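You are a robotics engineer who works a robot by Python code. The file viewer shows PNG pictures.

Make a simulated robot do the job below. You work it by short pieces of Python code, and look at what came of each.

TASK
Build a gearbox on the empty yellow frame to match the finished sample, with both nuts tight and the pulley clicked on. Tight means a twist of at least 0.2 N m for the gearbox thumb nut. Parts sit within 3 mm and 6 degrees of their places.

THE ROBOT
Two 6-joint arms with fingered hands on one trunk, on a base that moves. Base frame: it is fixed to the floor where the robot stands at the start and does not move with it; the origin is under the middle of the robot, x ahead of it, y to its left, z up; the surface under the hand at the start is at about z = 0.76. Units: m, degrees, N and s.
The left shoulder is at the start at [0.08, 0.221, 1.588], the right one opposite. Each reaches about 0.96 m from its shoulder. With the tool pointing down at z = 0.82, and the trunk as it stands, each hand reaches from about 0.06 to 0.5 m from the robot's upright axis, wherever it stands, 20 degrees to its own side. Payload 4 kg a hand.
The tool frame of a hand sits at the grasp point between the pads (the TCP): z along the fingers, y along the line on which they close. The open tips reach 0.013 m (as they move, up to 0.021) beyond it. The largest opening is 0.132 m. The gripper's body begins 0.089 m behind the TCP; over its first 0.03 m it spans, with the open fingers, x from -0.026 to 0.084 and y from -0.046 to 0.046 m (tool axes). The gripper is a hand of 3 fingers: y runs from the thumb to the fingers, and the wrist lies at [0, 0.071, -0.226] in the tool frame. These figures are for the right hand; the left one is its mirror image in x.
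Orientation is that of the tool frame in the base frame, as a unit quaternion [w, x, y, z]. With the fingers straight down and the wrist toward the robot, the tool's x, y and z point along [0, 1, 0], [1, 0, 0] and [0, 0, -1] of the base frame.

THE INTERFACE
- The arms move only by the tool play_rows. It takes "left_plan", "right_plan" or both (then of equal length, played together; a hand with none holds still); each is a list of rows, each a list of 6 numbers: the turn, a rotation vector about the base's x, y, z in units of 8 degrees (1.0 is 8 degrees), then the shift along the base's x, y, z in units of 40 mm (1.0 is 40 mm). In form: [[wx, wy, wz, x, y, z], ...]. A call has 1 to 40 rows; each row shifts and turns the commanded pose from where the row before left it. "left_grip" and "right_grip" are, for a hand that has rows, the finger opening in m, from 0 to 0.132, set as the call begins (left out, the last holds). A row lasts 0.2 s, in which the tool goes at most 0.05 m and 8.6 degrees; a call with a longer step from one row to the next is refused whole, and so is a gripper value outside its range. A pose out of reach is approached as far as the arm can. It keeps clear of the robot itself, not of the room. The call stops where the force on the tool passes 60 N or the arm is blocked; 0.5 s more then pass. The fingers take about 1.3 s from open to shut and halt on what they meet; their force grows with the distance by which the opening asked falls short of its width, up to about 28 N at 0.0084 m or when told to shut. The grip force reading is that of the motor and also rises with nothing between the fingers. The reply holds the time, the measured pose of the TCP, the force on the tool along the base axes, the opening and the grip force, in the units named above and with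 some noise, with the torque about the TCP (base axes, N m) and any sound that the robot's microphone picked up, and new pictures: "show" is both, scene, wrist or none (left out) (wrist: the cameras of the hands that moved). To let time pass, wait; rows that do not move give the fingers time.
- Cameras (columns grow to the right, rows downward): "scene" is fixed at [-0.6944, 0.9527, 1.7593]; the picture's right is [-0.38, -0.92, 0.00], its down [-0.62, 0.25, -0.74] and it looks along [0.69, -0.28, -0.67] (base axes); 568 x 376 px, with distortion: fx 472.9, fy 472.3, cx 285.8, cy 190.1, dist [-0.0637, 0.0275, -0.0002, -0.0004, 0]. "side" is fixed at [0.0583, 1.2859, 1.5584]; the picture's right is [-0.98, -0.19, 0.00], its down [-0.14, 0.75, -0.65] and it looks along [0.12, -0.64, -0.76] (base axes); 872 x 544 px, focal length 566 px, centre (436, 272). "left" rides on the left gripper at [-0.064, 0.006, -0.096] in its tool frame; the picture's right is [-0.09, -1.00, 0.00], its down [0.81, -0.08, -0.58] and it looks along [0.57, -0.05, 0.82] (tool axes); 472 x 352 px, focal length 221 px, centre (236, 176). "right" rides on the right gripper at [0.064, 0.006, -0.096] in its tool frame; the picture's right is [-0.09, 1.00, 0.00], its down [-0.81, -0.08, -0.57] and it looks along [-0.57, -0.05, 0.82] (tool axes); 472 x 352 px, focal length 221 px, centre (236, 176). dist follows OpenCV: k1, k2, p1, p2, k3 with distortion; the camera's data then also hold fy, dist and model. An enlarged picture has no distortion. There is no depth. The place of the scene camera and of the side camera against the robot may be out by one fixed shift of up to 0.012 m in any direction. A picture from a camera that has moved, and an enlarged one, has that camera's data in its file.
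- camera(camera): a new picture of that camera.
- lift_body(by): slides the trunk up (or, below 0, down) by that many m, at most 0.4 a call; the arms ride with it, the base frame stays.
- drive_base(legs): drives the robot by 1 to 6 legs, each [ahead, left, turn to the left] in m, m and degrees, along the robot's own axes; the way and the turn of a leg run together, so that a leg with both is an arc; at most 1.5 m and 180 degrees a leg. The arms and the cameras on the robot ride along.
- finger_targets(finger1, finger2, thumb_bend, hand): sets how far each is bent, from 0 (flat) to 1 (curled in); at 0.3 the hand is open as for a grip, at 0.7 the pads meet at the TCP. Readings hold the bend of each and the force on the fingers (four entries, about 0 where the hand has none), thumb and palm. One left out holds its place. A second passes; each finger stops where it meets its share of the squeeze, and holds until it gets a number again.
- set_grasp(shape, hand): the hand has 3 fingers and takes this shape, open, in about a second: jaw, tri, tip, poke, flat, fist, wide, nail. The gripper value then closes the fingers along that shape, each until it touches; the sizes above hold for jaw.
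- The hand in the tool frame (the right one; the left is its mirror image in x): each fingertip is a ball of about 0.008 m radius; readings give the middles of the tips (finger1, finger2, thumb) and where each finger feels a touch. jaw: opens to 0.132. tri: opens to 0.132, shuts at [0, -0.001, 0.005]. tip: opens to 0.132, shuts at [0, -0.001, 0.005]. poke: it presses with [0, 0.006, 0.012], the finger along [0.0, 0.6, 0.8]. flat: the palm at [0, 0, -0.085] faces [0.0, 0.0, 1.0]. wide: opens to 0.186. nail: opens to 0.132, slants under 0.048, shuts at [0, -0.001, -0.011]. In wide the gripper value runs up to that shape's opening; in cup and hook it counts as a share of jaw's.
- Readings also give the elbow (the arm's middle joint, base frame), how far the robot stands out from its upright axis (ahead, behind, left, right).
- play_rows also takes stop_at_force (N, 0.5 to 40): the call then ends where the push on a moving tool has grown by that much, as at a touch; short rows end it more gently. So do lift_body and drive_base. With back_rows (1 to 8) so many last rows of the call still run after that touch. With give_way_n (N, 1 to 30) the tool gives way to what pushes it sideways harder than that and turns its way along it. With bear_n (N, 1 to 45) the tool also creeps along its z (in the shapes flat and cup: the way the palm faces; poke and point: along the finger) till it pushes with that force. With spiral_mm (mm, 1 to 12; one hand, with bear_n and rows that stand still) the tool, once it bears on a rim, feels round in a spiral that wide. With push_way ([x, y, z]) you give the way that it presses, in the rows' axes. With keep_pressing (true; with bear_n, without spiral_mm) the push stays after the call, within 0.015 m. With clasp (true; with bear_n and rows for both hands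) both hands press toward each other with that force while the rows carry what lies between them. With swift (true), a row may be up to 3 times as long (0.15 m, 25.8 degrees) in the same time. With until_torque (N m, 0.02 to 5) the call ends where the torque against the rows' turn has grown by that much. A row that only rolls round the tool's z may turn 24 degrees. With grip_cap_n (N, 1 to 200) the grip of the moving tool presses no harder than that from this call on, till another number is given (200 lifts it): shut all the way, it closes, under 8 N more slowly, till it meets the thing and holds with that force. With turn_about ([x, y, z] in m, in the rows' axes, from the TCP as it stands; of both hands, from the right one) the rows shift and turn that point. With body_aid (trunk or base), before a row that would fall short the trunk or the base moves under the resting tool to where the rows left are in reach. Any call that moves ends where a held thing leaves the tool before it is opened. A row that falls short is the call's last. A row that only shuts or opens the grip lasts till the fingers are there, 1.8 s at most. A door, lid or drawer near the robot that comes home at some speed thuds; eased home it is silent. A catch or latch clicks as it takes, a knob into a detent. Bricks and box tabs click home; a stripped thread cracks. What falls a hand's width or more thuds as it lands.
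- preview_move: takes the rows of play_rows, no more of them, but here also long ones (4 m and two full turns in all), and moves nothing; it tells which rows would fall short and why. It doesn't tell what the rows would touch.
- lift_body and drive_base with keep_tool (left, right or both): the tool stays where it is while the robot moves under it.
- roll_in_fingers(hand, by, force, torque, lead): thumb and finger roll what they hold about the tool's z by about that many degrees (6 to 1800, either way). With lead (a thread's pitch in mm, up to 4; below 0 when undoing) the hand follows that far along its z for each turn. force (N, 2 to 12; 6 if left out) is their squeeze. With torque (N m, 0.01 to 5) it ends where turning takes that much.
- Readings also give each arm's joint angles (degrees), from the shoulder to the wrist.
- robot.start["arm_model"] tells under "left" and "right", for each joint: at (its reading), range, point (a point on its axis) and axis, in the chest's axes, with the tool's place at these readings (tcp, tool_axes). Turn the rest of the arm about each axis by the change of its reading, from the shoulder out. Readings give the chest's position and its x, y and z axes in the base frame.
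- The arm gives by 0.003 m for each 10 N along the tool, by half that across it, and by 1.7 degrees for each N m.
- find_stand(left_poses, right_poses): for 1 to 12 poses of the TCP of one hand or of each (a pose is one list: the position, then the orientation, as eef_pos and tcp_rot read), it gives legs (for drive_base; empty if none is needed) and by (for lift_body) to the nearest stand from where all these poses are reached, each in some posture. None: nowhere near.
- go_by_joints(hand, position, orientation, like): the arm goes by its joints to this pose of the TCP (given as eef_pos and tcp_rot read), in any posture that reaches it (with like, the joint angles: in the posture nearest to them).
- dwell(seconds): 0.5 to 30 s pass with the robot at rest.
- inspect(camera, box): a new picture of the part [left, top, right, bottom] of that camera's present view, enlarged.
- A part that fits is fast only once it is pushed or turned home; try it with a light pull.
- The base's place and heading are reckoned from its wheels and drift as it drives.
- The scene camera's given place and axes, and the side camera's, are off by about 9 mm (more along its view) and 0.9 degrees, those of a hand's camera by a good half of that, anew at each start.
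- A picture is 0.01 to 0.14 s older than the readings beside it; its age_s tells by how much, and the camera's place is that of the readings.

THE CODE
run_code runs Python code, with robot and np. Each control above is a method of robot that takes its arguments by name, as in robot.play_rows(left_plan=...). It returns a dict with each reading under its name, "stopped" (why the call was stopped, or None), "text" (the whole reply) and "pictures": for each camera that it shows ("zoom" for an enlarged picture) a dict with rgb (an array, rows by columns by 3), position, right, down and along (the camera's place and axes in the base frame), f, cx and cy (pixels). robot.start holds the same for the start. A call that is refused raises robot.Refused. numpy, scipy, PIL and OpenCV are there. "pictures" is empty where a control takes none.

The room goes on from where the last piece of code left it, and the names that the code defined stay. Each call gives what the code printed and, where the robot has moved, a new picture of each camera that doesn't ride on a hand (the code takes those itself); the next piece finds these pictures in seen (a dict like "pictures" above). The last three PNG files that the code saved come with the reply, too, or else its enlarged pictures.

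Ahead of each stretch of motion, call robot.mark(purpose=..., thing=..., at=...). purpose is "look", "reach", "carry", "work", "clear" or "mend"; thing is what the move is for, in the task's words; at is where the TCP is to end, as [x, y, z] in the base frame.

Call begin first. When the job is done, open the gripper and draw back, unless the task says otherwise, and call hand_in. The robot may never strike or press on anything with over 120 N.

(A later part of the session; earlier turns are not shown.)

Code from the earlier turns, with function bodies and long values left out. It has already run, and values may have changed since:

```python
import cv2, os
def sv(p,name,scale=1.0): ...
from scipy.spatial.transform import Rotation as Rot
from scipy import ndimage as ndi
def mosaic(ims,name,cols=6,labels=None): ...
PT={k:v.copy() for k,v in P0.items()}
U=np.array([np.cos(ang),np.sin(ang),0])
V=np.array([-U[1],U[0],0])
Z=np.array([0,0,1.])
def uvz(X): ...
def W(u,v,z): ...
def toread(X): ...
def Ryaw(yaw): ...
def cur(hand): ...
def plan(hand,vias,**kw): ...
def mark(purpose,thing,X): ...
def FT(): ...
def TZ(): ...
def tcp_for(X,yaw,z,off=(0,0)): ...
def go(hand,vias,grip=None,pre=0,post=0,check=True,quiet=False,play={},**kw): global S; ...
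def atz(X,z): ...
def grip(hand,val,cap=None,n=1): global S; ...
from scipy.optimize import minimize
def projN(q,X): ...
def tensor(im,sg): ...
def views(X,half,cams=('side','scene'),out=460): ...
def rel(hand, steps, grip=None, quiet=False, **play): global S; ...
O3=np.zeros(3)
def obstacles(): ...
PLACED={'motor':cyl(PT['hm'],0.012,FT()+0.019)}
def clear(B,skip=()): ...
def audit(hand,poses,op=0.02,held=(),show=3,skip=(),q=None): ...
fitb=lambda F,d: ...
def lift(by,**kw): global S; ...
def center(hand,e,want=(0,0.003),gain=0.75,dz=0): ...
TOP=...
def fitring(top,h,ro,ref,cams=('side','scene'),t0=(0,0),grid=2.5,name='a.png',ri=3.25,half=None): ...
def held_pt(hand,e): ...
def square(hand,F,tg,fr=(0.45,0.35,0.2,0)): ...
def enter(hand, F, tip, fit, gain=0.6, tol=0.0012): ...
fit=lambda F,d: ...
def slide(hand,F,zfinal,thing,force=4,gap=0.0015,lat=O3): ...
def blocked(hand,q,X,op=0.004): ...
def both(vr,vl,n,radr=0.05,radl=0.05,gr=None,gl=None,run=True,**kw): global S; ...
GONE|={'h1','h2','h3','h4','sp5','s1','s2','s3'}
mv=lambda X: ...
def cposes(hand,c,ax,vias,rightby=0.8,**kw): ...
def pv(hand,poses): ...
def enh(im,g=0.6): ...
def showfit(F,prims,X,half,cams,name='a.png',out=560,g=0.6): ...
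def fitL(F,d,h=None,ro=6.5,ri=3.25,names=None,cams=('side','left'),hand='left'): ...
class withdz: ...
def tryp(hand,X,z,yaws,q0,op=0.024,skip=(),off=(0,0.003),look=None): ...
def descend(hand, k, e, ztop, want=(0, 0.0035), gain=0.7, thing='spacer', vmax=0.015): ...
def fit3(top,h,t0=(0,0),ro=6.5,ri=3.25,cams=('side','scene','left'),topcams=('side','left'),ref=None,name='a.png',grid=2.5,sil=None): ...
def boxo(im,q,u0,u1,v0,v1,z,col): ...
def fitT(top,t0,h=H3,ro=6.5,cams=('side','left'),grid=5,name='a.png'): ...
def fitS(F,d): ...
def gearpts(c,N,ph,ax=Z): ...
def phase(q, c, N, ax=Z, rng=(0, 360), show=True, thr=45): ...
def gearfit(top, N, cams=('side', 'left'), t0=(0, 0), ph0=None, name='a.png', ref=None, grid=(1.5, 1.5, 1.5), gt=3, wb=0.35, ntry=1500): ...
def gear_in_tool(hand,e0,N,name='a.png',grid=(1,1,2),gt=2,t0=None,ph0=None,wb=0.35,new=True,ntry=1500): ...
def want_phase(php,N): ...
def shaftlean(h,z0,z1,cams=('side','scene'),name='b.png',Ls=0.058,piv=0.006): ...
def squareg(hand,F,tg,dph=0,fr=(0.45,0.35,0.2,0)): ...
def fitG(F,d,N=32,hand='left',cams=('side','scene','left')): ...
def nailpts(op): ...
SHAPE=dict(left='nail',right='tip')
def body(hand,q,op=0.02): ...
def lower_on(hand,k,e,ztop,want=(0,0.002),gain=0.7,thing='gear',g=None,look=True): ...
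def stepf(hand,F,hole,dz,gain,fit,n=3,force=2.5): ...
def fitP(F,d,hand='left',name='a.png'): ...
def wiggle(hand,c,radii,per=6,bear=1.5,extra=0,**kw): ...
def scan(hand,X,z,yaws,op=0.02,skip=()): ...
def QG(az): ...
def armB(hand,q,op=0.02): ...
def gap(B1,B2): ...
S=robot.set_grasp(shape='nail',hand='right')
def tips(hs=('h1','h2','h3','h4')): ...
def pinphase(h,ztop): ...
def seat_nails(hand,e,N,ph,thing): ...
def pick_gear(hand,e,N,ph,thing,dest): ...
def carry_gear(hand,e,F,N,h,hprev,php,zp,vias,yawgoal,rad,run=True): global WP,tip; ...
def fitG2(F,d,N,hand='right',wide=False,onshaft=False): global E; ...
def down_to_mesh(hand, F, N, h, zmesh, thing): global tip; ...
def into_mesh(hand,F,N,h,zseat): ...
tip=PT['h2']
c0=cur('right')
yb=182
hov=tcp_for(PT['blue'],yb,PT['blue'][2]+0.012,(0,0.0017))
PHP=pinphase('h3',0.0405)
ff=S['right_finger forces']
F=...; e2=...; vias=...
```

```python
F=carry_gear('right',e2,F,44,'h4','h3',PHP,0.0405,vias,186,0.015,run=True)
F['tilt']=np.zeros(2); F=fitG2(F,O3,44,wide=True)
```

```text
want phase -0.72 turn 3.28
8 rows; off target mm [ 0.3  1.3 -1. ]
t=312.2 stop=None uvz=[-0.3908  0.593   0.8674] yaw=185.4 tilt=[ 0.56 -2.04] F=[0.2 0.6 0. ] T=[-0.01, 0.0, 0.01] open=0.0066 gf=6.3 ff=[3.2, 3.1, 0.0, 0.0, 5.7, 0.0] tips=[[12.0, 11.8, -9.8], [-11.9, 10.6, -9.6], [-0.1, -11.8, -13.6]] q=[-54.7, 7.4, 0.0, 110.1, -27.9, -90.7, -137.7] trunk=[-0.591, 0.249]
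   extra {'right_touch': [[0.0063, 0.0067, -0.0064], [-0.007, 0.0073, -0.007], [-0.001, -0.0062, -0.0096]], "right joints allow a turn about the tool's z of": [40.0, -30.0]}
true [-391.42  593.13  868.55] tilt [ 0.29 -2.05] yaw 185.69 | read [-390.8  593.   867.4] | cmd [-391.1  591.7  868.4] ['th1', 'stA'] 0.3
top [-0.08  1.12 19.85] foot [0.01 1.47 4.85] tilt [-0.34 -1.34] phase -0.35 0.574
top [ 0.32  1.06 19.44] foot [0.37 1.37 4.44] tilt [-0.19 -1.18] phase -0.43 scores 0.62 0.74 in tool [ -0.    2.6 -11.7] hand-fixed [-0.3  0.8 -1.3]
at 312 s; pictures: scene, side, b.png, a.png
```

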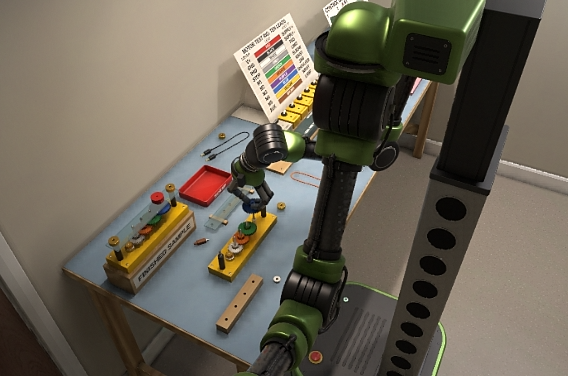

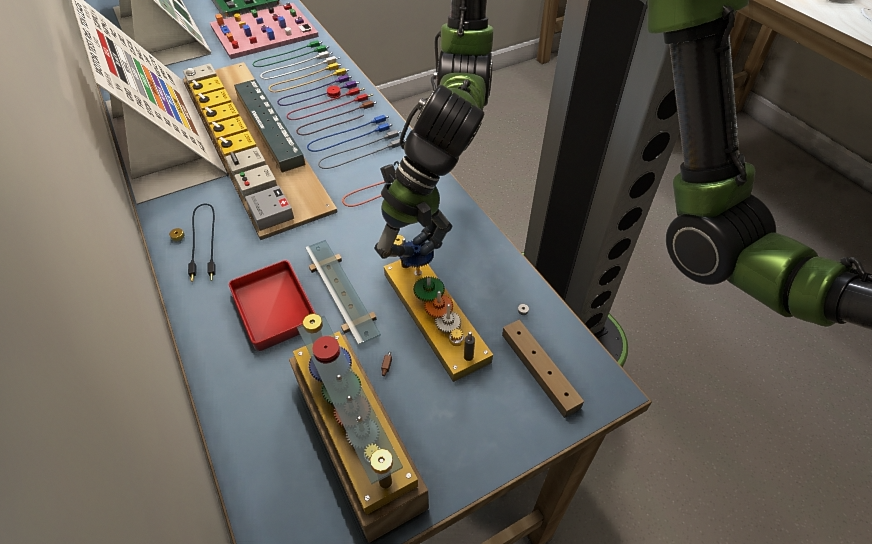

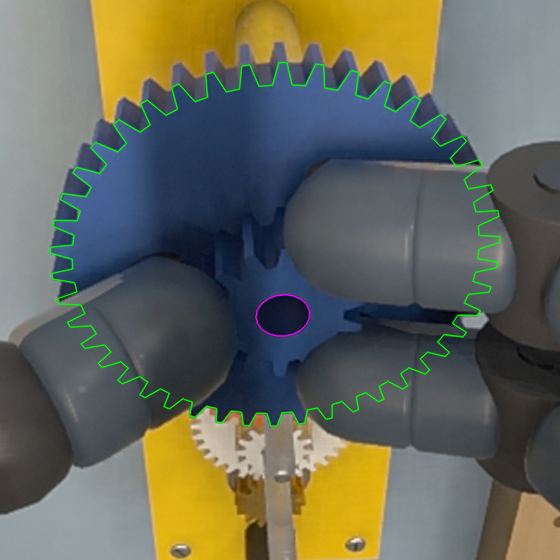

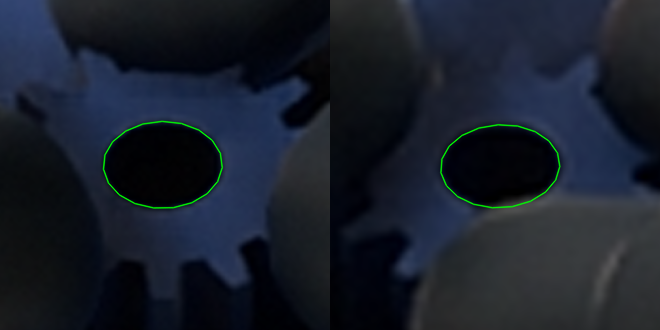

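```python
mark('carry','blue gear',cur('right')[:3]-0.012*Z)
F=stepf('right',F,tip-0.0002*V,(F['c']-tip)[2]+0.008,0.8,lambda F,d:fitG2(F,d,44),n=4,force=3)
```

```text
top [-0.5   0.76  6.88] foot [-0.4   0.9  -8.12] tilt [-0.39 -0.53] phase -0.2 scores 0.61 0.74 in tool [ -0.1   2.2 -11.7] hand-fixed [-0.4  0.4 -1.3]
   commanded [ -0.3   -1.26 -12.44] error [-0.53  0.95 -0.12] F [0.5, -0.3, -0.8] ff [3.4, 3.2, 0.0, 0.1, 6.1, 0.0] None
at 313 s; pictures: scene, side, b.png, a.png
```

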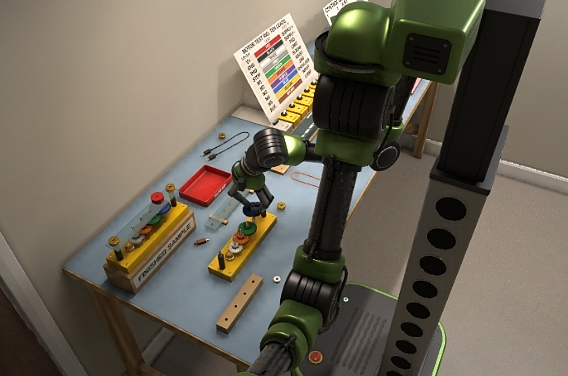

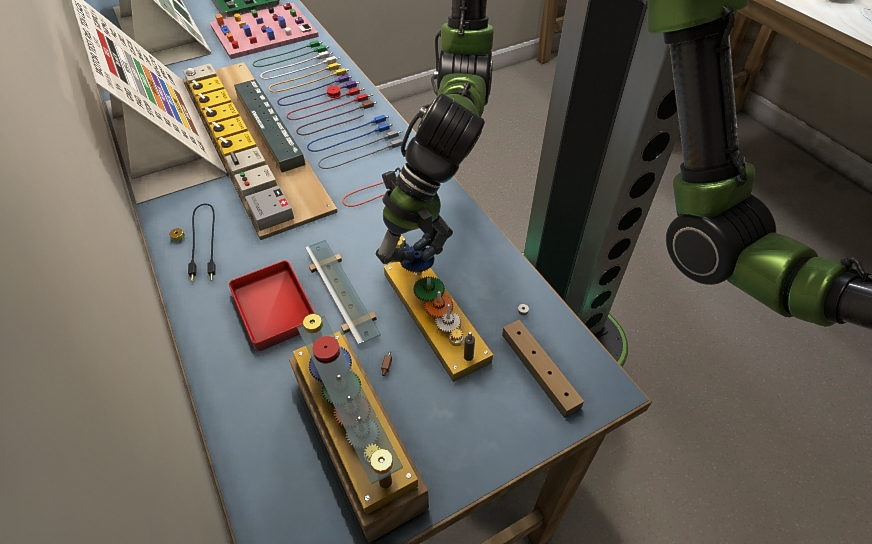

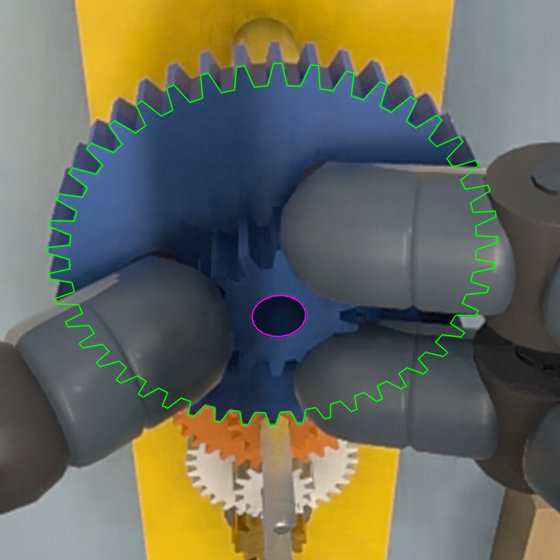

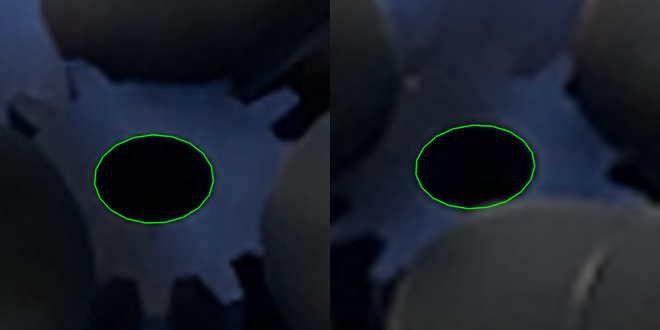

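```python
mark('carry','blue gear',cur('right')[:3]-0.006*Z)
F=stepf('right',F,tip-0.0001*V,0.006,0.9,lambda F,d:fitG2(F,d,44),n=4,force=2.5)
```

```text
top [-0.33  0.31  0.57] foot [ -0.12   0.44 -14.43] tilt [-0.81 -0.48] phase 0.29 scores 0.59 0.73 in tool [  0.    2.2 -11.7] hand-fixed [-0.6  0.6 -0.2]
   commanded [ 0.36 -0.9  -6.  ] error [-0.19  0.45 -0.3 ] F [0.8, 0.2, -0.5] ff [2.9, 2.8, 0.1, 0.0, 5.6, 0.1] None
at 315 s; pictures: scene, side, b.png, a.png
```

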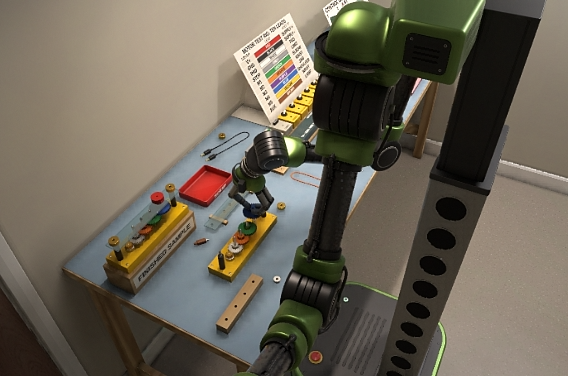

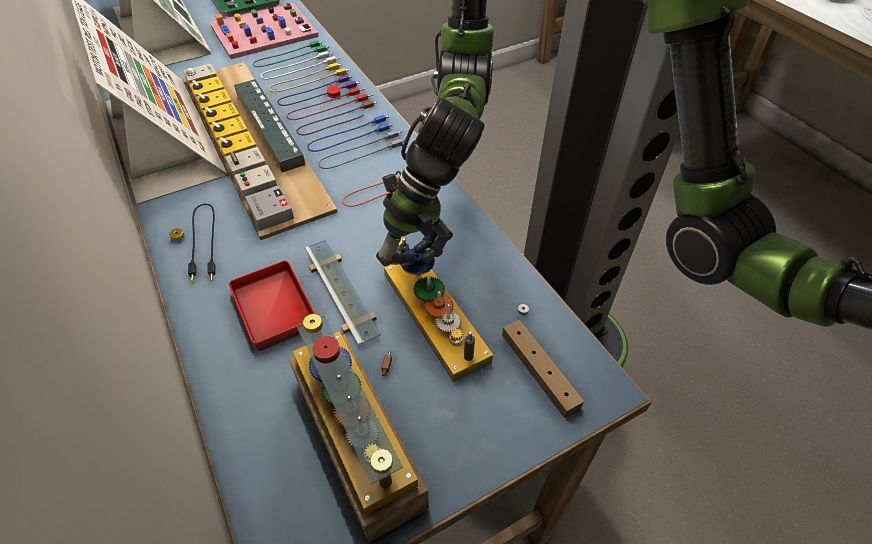

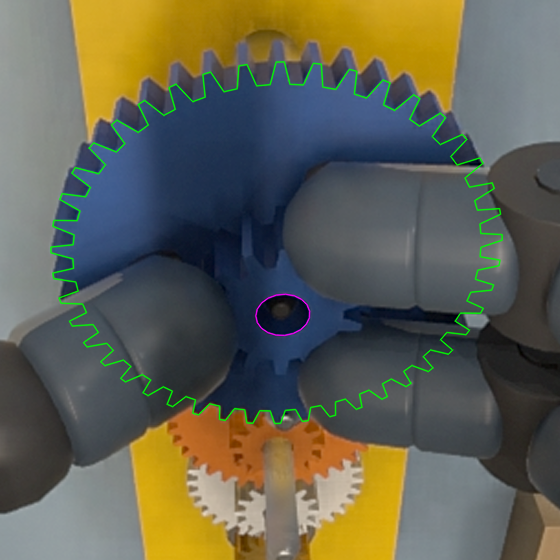

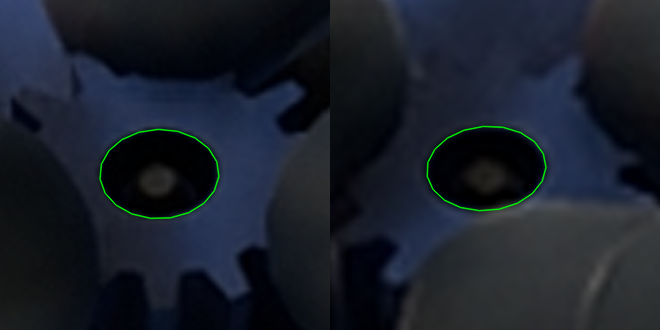

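```python
F=down_to_mesh('right',F,44,'h4',0.0405,'blue gear'); print(WP, (F['c'][2]-FT())*1000)
```

```text
t=315.9 stop=None uvz=[-0.3915  0.5899  0.8314] yaw=184.7 tilt=[-0.26 -2.72] F=[ 1.  -0.8 -1.1] T=[0.0, 0.02, -0.01] open=0.007 gf=5.8 ff=[3.0, 3.8, 0.0, 0.0, 5.6, 0.1] tips=[[11.8, 10.6, -10.0], [-12.0, 11.6, -11.6], [-0.1, -11.8, -13.6]] q=[-54.6, 5.4, 0.0, 106.3, -27.6, -85.7, -133.9] trunk=[-0.591, 0.249]
   extra {'right_touch': [[0.0063, 0.0059, -0.0068], [-0.0066, 0.0065, -0.0055], [-0.0014, -0.0058, -0.0106]], "right joints allow a turn about the tool's z of": [50.0, -30.0]}
top [ 0.18  0.38 57.36] foot [-0.    0.41 42.36] tilt [ 0.71 -0.11] phase -0.67 scores 0.39 0.45 in tool [  0.4   2.2 -11.9] hand-fixed [ 0.5 -0.6 -1.3]
-0.7165264795657462 42.37353472055128
at 316 s; pictures: scene, side, b.png, a.png
```

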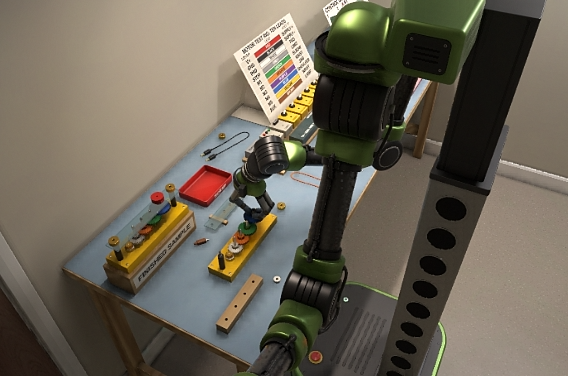

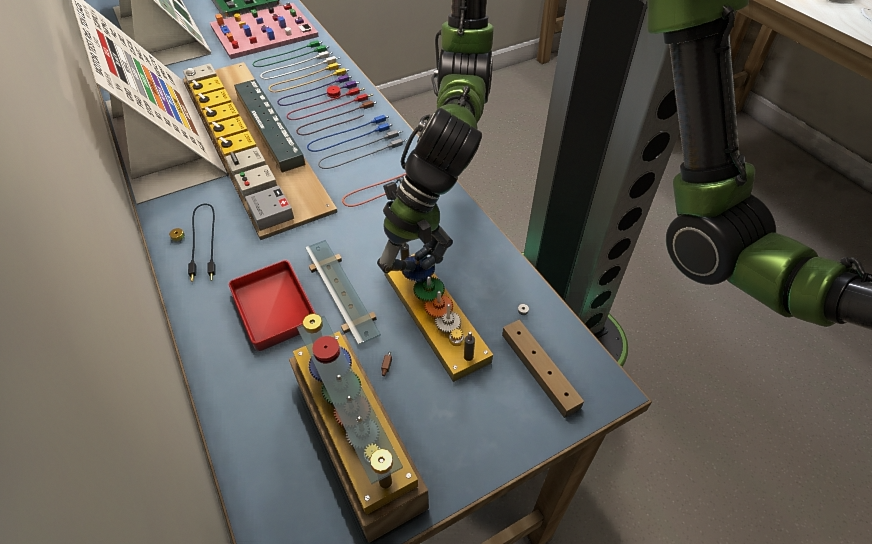

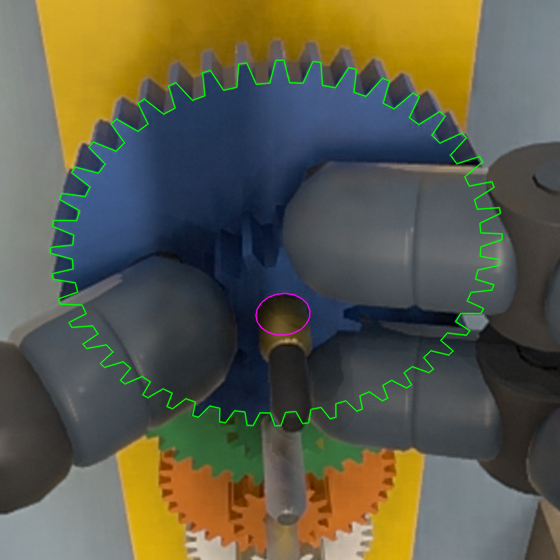

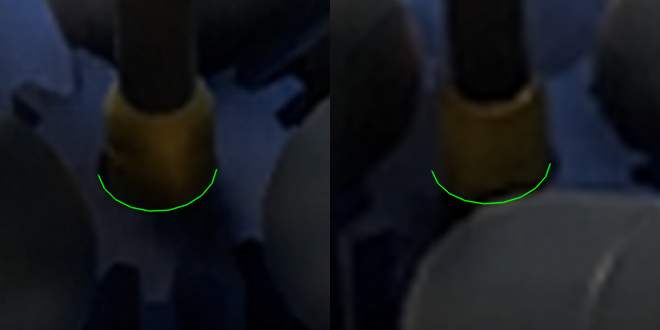

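```python
mark('carry','blue gear',cur('right')[:3]-0.009*Z)
F=into_mesh('right',F,44,'h4',0.033); print((F['c'][2]-FT())*1000)
```

```text
t=317.1 stop=None uvz=[-0.3907  0.5905  0.8237] yaw=184.7 tilt=[-0.26 -2.72] F=[ 0.1 -1.3 -0.4] T=[0.0, 0.04, -0.04] open=0.007 gf=6.2 ff=[3.0, 3.5, 0.1, 0.1, 5.7, 0.1] tips=[[11.8, 10.6, -10.0], [-12.0, 11.6, -11.6], [-0.1, -11.8, -13.6]] q=[-54.7, 5.0, 0.0, 105.3, -27.7, -84.6, -133.2] trunk=[-0.591, 0.249]
   extra {'right_touch': [[0.0079, 0.0059, -0.0074], [-0.0063, 0.0063, -0.0058], [-0.002, -0.006, -0.0102]], "right joints allow a turn about the tool's z of": [50.0, -30.0]}
top [ 0.7  -0.56 48.78] foot [ 0.53 -0.55 33.78] tilt [ 0.66 -0.03] phase -0.58 scores 0.4 0.49 in tool [  0.3   2.2 -11.8] hand-fixed [-0.5  0.  -0.4]
33.79103842212838
at 317 s; pictures: scene, side, b.png, a.png
```

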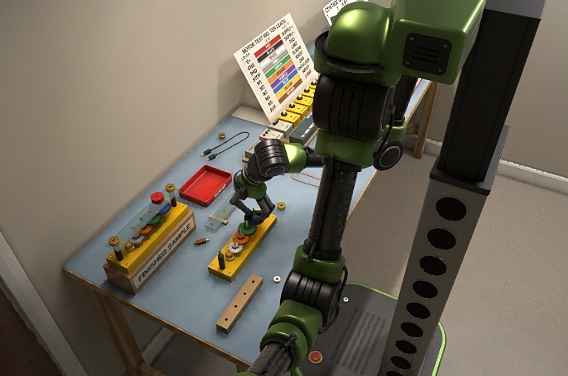

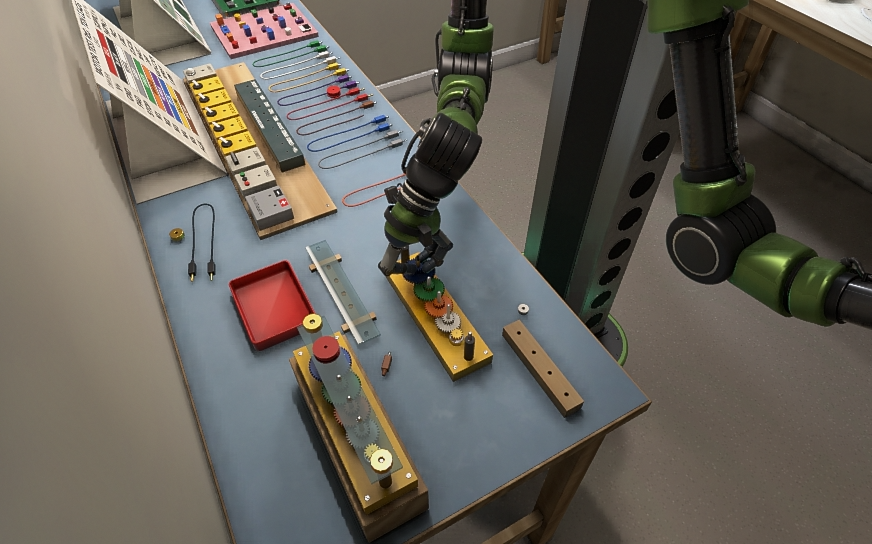

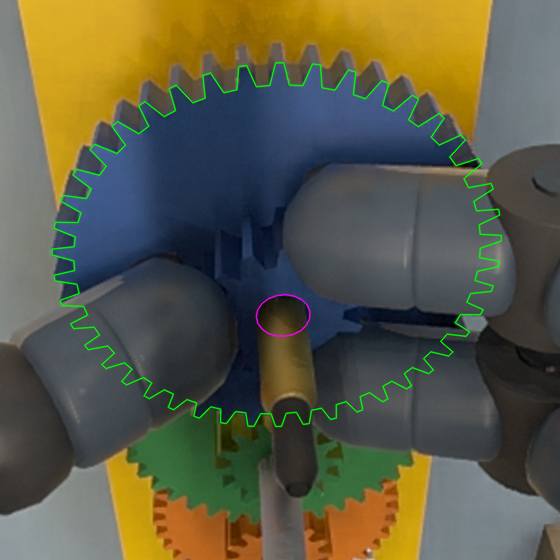

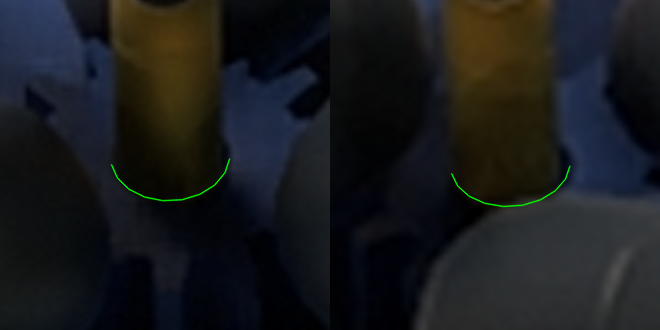

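```python
q1=views(W(-0.3225,0.709,0.777),0.135,('side',),out=1000)[0]
sv(enh(q1['rgb'],.8),'a.png')
q2=views(W(-0.59,0.793,0.91),0.135,('side',),out=1000)[0]
sv(enh(q2['rgb'],.8),'b.png')
```

```text
at 317 s; pictures: a.png, b.png
```

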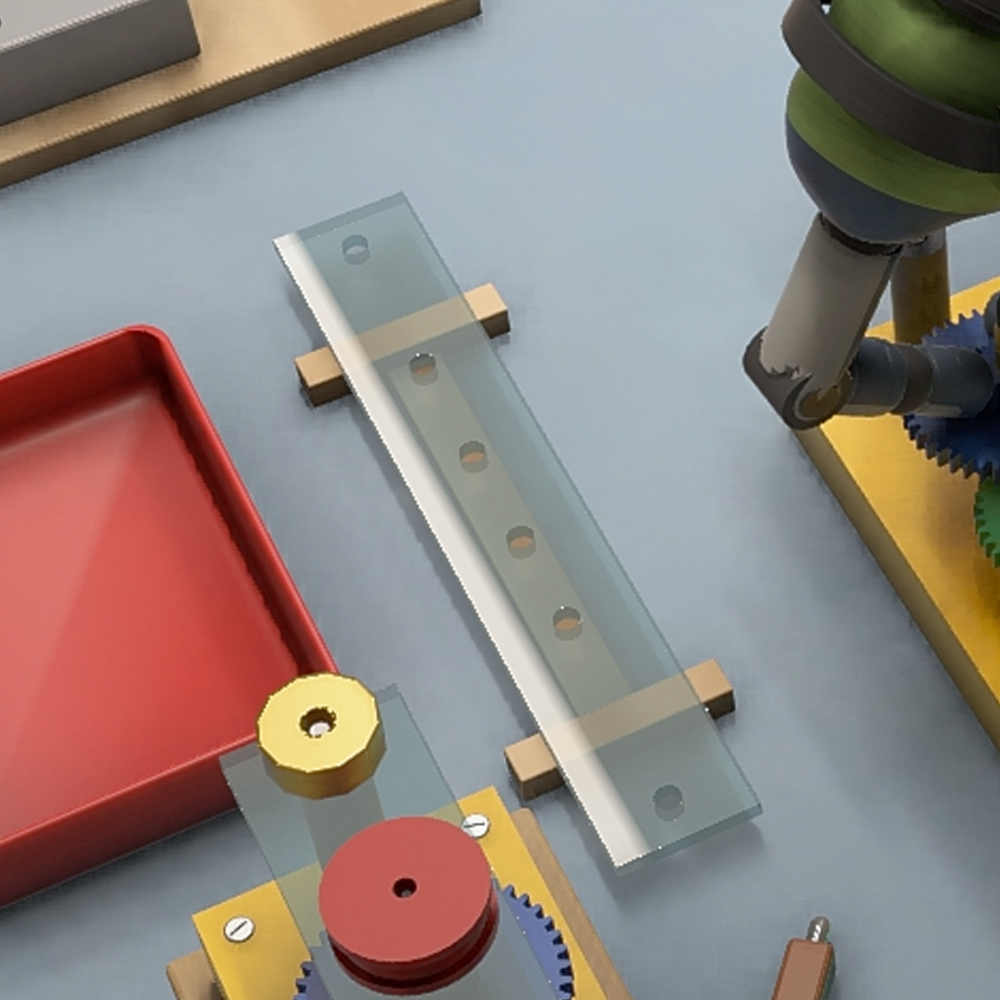

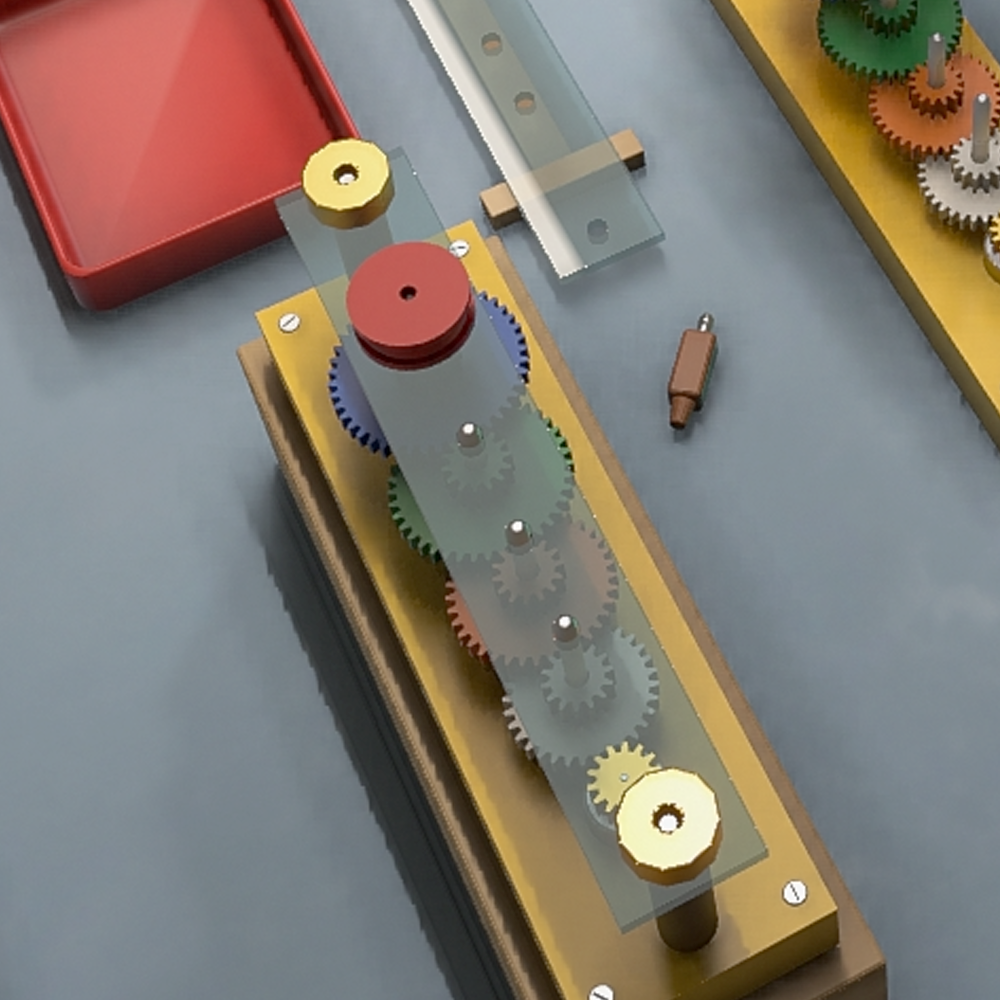

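```python
HN=['stA','h1','h2','h3','h4','stB']
print({h:(uvz(PT[h])*1000).round(2) for h in HN}); print(FT(),TZ())
uc=(uvz(PT['stA'])[0]+uvz(PT['stB'])[0])/2; HU=np.array([uvz(PT[h])[0]-uc for h in HN]); print(HU*1000)
ims=[]
for cam in('side','scene'):
    for du in HU:
        q=views(W(-0.3225+du,0.709,0.777),0.012,(cam,),out=240)[0]; ims.append(enh(q['rgb'],.8))
mosaic(ims,'a.png',6)
```

```text
{'stA': array([-556.96,  587.99,  852.56]), 'h1': array([-492.23,  588.3 ,  786.58]), 'h2': array([-460.98,  588.46,  786.63]), 'h3': array([-427.25,  588.61,  786.57]), 'h4': array([-390.98,  588.78,  786.6 ]), 'stB': array([-338.97,  589.  ,  852.49])}
0.786581457754657 0.760581457754657
[-108.9947  -44.265   -13.0137   20.7141   56.9807  108.9947]
at 317 s; pictures: a.png
```

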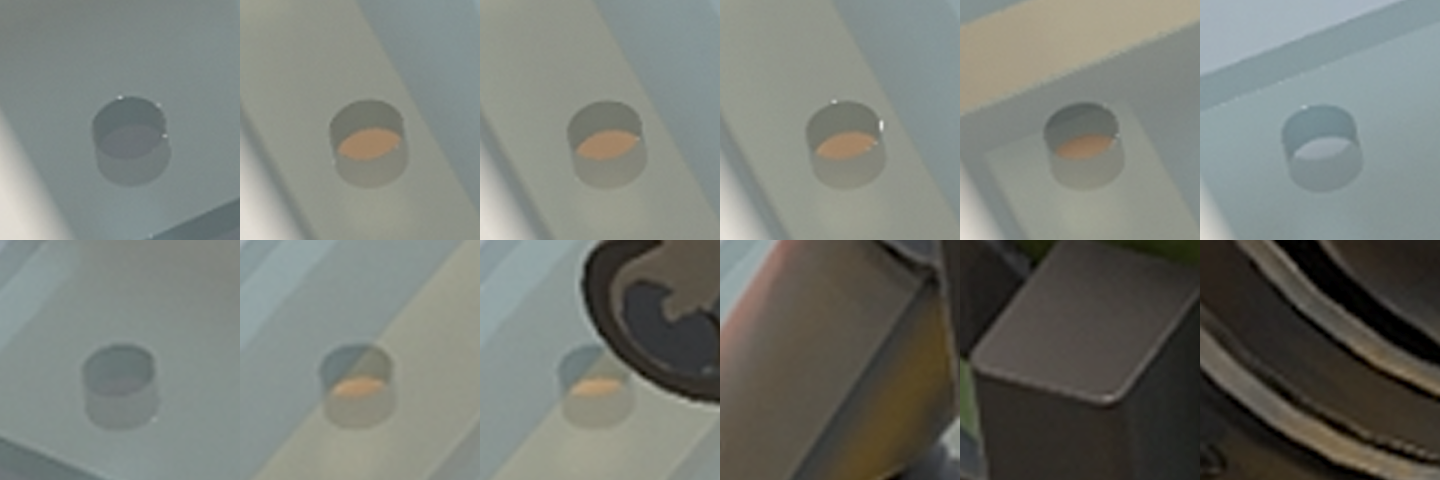

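```python
def Rpl(a):  # plate axes (columns along, across, up) for yaw, pitch (+u end up), roll (+v side up) in degrees
    return Rot.from_rotvec(np.radians(a[0])*Z).as_matrix()@Rot.from_rotvec(-np.radians(a[1])*V).as_matrix()@Rot.from_rotvec(np.radians(a[2])*U).as_matrix()@np.array([U,V,Z]).T
PL=dict(T=0.005,r=0.0038,Wd=0.040,L0=-0.1225,L1=0.1225)
def escore(Ts,P,t):
    A,sat=Ts; t=t/(np.linalg.norm(t,axis=1)[:,None]+1e-9); nx,ny=-t[:,1],t[:,0]
    a=np.stack([ndi.map_coordinates(A[...,i],[P[:,1]-.5,P[:,0]-.5],order=1) for i in range(3)],1)
    g=np.sqrt(np.maximum(a[:,0]*nx*nx+2*a[:,1]*nx*ny+a[:,2]*ny*ny,0)); h=np.sqrt(np.maximum(a[:,0]*ny*ny-2*a[:,1]*nx*ny+a[:,2]*nx*nx,0)); g=np.maximum(g-0.7*h,0); return (g/(g+sat))
def fitplate(c0,a0,obs,free=(1,1,1,1,1,0,0,0),grid=0,name='a.png',half=0.010,out=200,sigs=(4,2,1.3),cols=6,ntry=600,gmask=None):
    # c0: middle of the top face between the stud holes; obs: (camera, hole index)
    R0=Rpl(a0); qs=[views(c0+R0@np.array([HU[i],0,-0.002]),half,(cam,),out=out)[0] for cam,i in obs]
    t=np.linspace(0,2*np.pi,28,endpoint=False); C=np.c_[np.cos(t),np.sin(t),0*t]; Tn=np.c_[-np.sin(t),np.cos(t),0*t]
    x=np.r_[0,0,0,a0,PL['T']*1000,PL['r']*1000].astype(float); fr=np.array(free,bool); sc=np.array([1,1,1,.5,.5,2,.5,.3])
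    def pose(x): return c0+(x[0]*U+x[1]*V+x[2]*Z)/1000,Rpl(x[3:6])
    def model(q,i,x,c,Rm):
        L=np.vstack([C*x[7]/1000+[HU[i],0,0],C*x[7]/1000+[HU[i],0,-x[6]/1000]]); X=c+L@Rm.T; P=projN(q,X); return P,projN(q,X+np.vstack([Tn,Tn])@Rm.T*1e-4)-P
    for k,sg in enumerate(sigs):
        Ts=[tensor(q['rgb'],sg) for q in qs]
        def each(xx):
            c,Rm=pose(xx); return [escore(T_,*model(q,i,xx,c,Rm)).mean() for q,T_,(_,i) in zip(qs,Ts,obs)]
        def cost(y):
            xx=x.copy(); xx[fr]=y; return -np.mean(each(xx))
        y=x[fr]
        if grid and k==0:
            rng=np.random.default_rng(0); g=(sc*np.array([1,1,1,1,1,1,0,0]))[fr]*grid
            ys=sorted([y]+[y+rng.uniform(-1,1,len(y))*g for _ in range(ntry)],key=cost)[:4]
            y=min([minimize(cost,y_,method='Nelder-Mead',options=dict(initial_simplex=np.vstack([y_,y_+np.diag(0.6*sc[fr])]),xatol=0.03,fatol=1e-4,maxfev=200)) for y_ in ys],key=lambda r:r.fun).x
        st=[0.6,0.3,0.15][k]; r=minimize(cost,y,method='Nelder-Mead',options=dict(initial_simplex=np.vstack([y,y+np.diag(st*sc[fr])]),xatol=0.01,fatol=1e-5,maxfev=600)); x[fr]=r.x
    c,Rm=pose(x); ims=[]
    for q,(_,i) in zip(qs,obs):
        g=q['rgb'].astype(float); lo,hi=np.percentile(g,[1,99]); im=np.clip((g-lo)/(hi-lo+1e-6)*235+10,0,255).astype(np.uint8); P=model(q,i,x,c,Rm)[0]
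        for pp,col in((P[:28],(0,255,0)),(P[28:],(255,0,255))):
            for p_ in pp[::2]: cv2.circle(im,tuple(((p_-.5)*16).astype(int).tolist()),14,col,-1,cv2.LINE_AA,4)
        ims.append(im)
    mosaic(ims,name,cols); print('plate',(uvz(c)*1000).round(2),'yaw/pitch/roll',x[3:6].round(2),'T,r',x[6:].round(2),'scores',np.round(each(x),2))
    return dict(c=c,a=x[3:6].copy(),R=Rm,T=x[6]/1000,r=x[7]/1000)
obs=[('side',i) for i in range(6)]+[('scene',0),('scene',1)]
Pf=fitplate(W(-0.3235,0.708,0.777),(0.2,0,0),obs,free=(1,1,1,1,0,0,1,1),grid=1.5)
```

```text
plate [-323.49  709.11  776.53] yaw/pitch/roll [0.25 0.   0.  ] T,r [4.82 3.71] scores [0.74 0.71 0.74 0.74 0.62 0.75 0.69 0.63]
at 317 s; pictures: a.png
```

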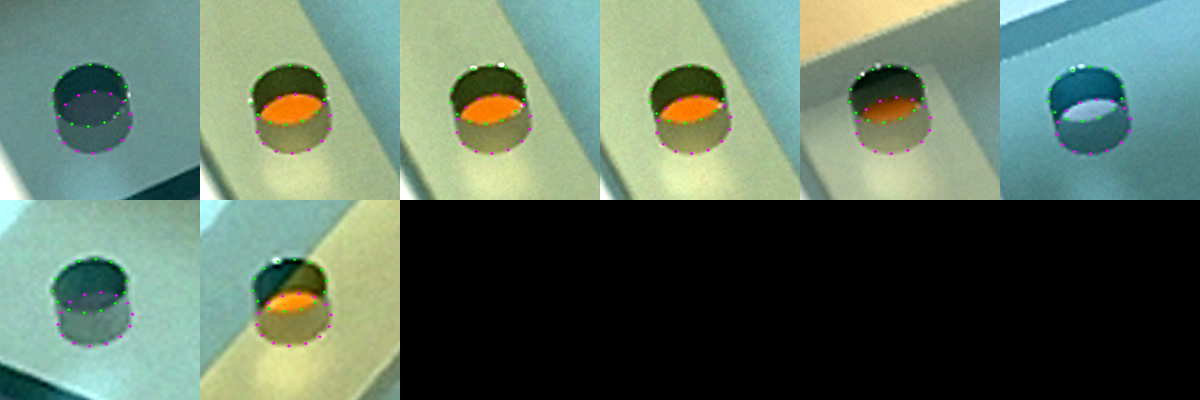

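```python
PL.update(T=0.005,r=0.00372)
def drawplate(q,Pf,im=None):
    im=enh(q['rgb'],.8) if im is None else im
    for z,col in((0,(0,255,0)),(-PL['T'],(255,0,255))):
        X=Pf['c']+np.array([[a,b,z] for a,b in((PL['L0'],-PL['Wd']/2),(PL['L1'],-PL['Wd']/2),(PL['L1'],PL['Wd']/2),(PL['L0'],PL['Wd']/2))])@Pf['R'].T
        cv2.polylines(im,[((projN(q,X)-.5)*16).astype(np.int32)],True,col,1,cv2.LINE_AA,4)
    return im
PL.update(L0=-0.121,L1=0.121)
ims=[drawplate(views(Pf['c']+du*U,0.035,(cam,),out=440)[0],Pf) for cam,du in(('side',-0.1),('side',0),('side',0.1),('scene',-0.1))]
mosaic(ims,'a.png',2)
print(obstacles()['tray'])
```

```text
('box', array([-0.39,  0.77,  0.72]), array([-0.24,  0.9 ,  0.79]))
at 317 s; pictures: a.png
```

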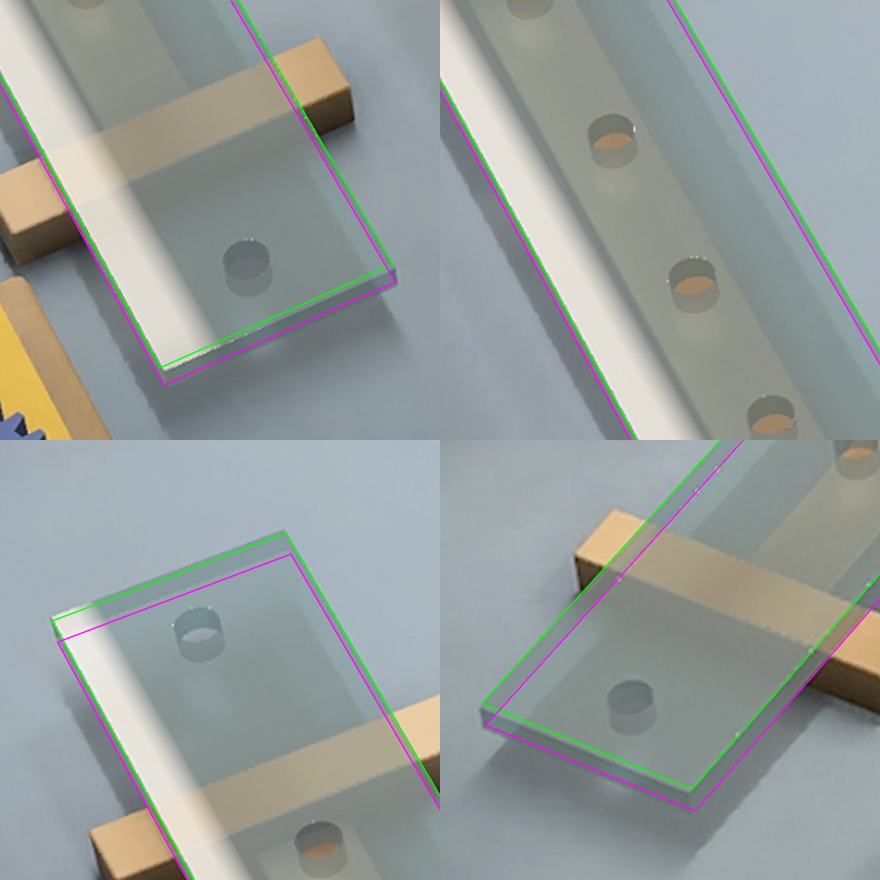

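```python
PL.update(L0=-0.1215,L1=0.1215)
tips()
ims=[]
for h in('stA','stB'):
    for q in views(PT[h]-0.007*Z,0.014,out=330): ims.append(enh(q['rgb'],.7))
mosaic(ims,'a.png',4)
```

```text
h1 [ 0.3  -1.15 57.96] 0.41
h2 [-1.26 -0.51 58.  ] 0.37
h3 [-0.21 -0.25 57.8 ] 0.47
h4 [ 0.53 -0.69 74.1 ] 0.44
at 317 s; pictures: b.png, a.png
```

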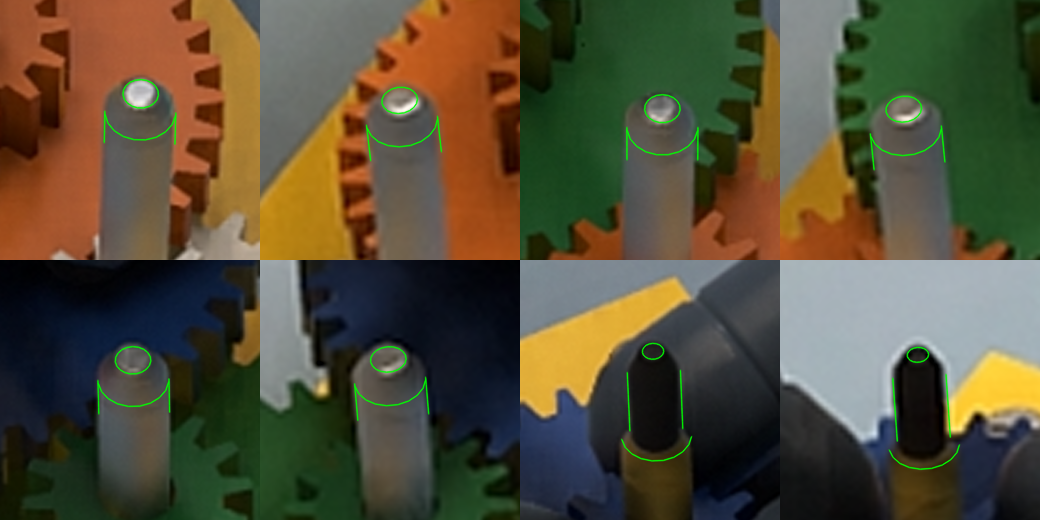

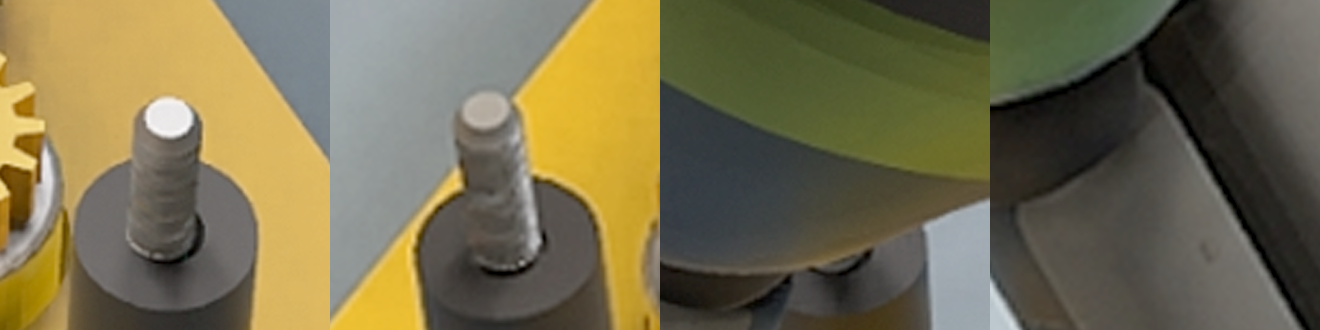

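```python
PLACED['gb']=('cyl',uvz(PT['h4'])[:2],0.029,FT()+0.039); PLACED['gbp']=('cyl',uvz(PT['h4'])[:2],0.01,FT()+0.048)
c0=cur('right'); yp=180+Pf['a'][0]
hov=tcp_for(Pf['c'],yp,0.83,(0,0.0005))
vias=[(atz(c0[:3],0.882),c0[3]),(atz(hov-0.02*V-0.012*U,0.868),yp),(hov,yp)]
P=plan('right',vias,rad=0.012,vmax=0.036); print(len(P),pv('right',P)); q_=audit('right',P,0.02,show=1)
SHAPE['right']='tip'
print(clear(body('right',q_,0.132)))
P2=[(toread(atz(hov,z)),Ryaw(yp)) for z in(0.81,0.795,0.7785)]; audit('right',P2,0.056,show=1,q=q_)
P3=[(toread(atz(0.5*(PT['stA']+PT['stB']),z)),Ryaw(yp)) for z in(0.89,0.87,FT()+0.056)]; audit('right',P3,0.04,show=1,q=q_)
SHAPE['right']='nail'; print(S['left_opening'],[k for k in S if k.startswith('left')])
```

```text
8 every row is in reach
0 [-0.391  0.588  0.841] [ -55    6    0  107  -28  -87 -134] dq 3 0.0 (6, 'sh4', 10)  other arm 205
1 [-0.391  0.588  0.874] [ -55    8    0  111  -28  -92 -137] dq 5 0.0 (18, 'sh4', 10)  other arm 194
2 [-0.377  0.614  0.878] [ -51    8    0  110  -27  -91 -139] dq 4 0.0 (20, 'sh4', 5)  other arm 218
3 [-0.361  0.643  0.874] [ -47    9    0  109  -26  -89 -141] dq 4 0.0 (31, 'sh4', 6)  other arm 249
4 [-0.346  0.671  0.871] [ -43   10    0  106  -25  -86 -143] dq 4 0.0 (45, 'stB', 2)  other arm 279
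5 [-0.332  0.696  0.857] [ -40   11    0  103  -24  -83 -144] dq 4 0.0 (50, 'stB', 7)  other arm 308
6 [-0.326  0.705  0.838] [ -39   10    0  100  -24  -79 -144] dq 4 0.0 (51, 'stB', 7)  other arm 322
7 [-0.323  0.71   0.83 ] [ -38   10    0   99  -24  -77 -143] dq 2 0.0 (53, 'stB', 7)  other arm 329
(9, 'stB', 4)
0 [-0.323  0.71   0.81 ] [ -38   10    0   97  -24  -74 -142] dq 3 0.0 (21, 'tray', 2)  other arm 335
1 [-0.323  0.71   0.795] [ -38    9    0   95  -25  -72 -141] dq 2 0.0 (11, 'tray', 5)  other arm 340
2 [-0.323  0.71   0.778] [ -38    9    0   92  -25  -70 -140] dq 2 0.0 (-5, 'tray', 5)  other arm 347
0 [-0.448  0.588  0.89 ] [ -60   15    0  103  -34  -95 -130] dq 22 0.0 (40, 'sh2', 1)  other arm 150
1 [-0.448  0.588  0.87 ] [ -60   14    0  101  -34  -92 -128] dq 3 0.0 (25, 'sh2', 1)  other arm 156
2 [-0.448  0.588  0.843] [ -60   13    0   98  -34  -89 -126] dq 4 0.0 (13, 'gg', 0)  other arm 167
0.0218 ['left_eef_pos', 'left_tcp_rot', 'left_force', 'left_ft_torque', 'left_opening', 'left_grip_force', 'left_shape', 'left_bend', 'left_finger forces', 'left_fingertips', 'left_joint angles', 'left_elbow']
at 317 s; pictures: scene, side
```

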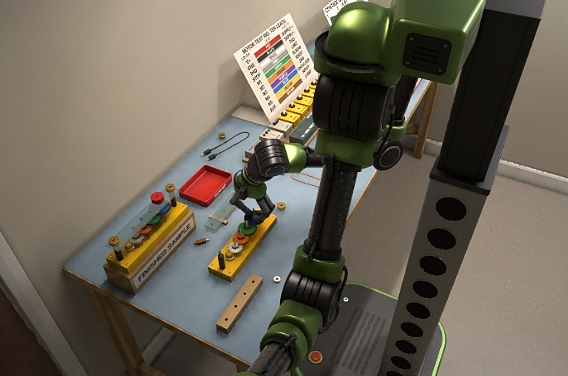

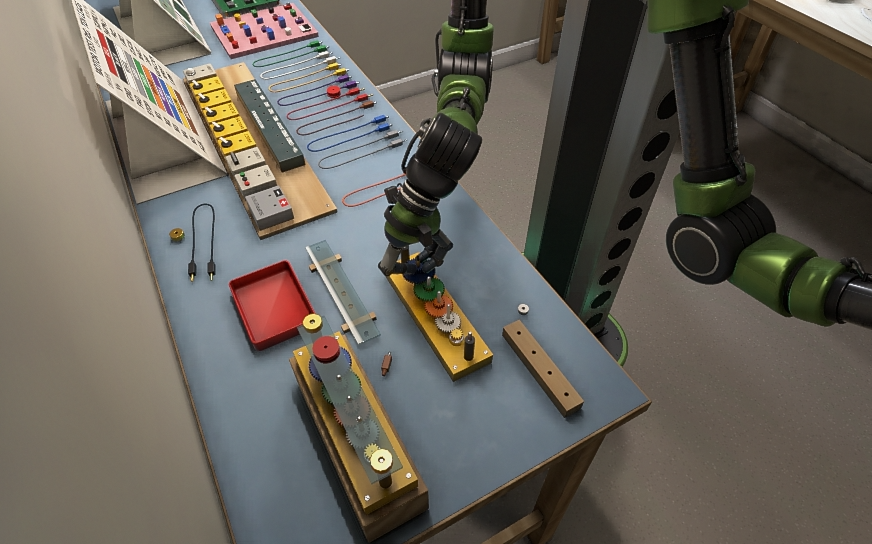

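```python
ims=[]
for cam in('side','scene'):
    q=views(W(-0.315,0.80,0.78),0.12,(cam,),out=640)[0]; im=enh(q['rgb'],.8); boxo(im,q,-0.39,-0.24,0.77,0.90,0.79,(0,255,0)); boxo(im,q,-0.39,-0.24,0.77,0.90,0.7616,(255,255,0)); ims.append(im)
sv(np.hstack(ims),'a.png'); print(S['left_fingertips'],S['left_bend'],S['right_bend'])
```

```text
[[-0.0117, 0.0187, -0.0113], [0.012, 0.0191, -0.01], [-0.0001, -0.0203, -0.0125]] [0.69, 0.69, 0.48] [0.73, 0.73, 0.55]
at 317 s; pictures: a.png
```

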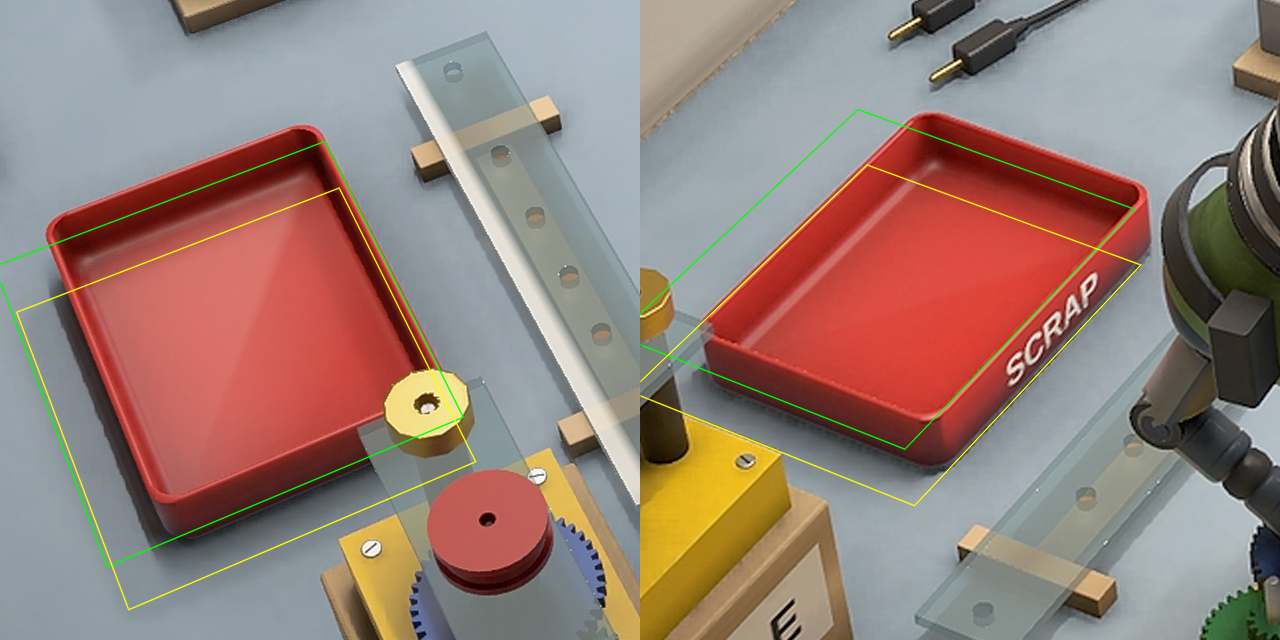

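```python
ims=[]
for cam in('side','scene'):
    q=views(W(-0.30,0.775,0.78),0.085,(cam,),out=640)[0]; im=enh(q['rgb'],.8); boxo(im,q,-0.372,-0.222,0.7695,0.8795,0.7866,(0,255,0)); ims.append(im)
sv(np.hstack(ims),'a.png')
```

```text
at 317 s; pictures: a.png
```

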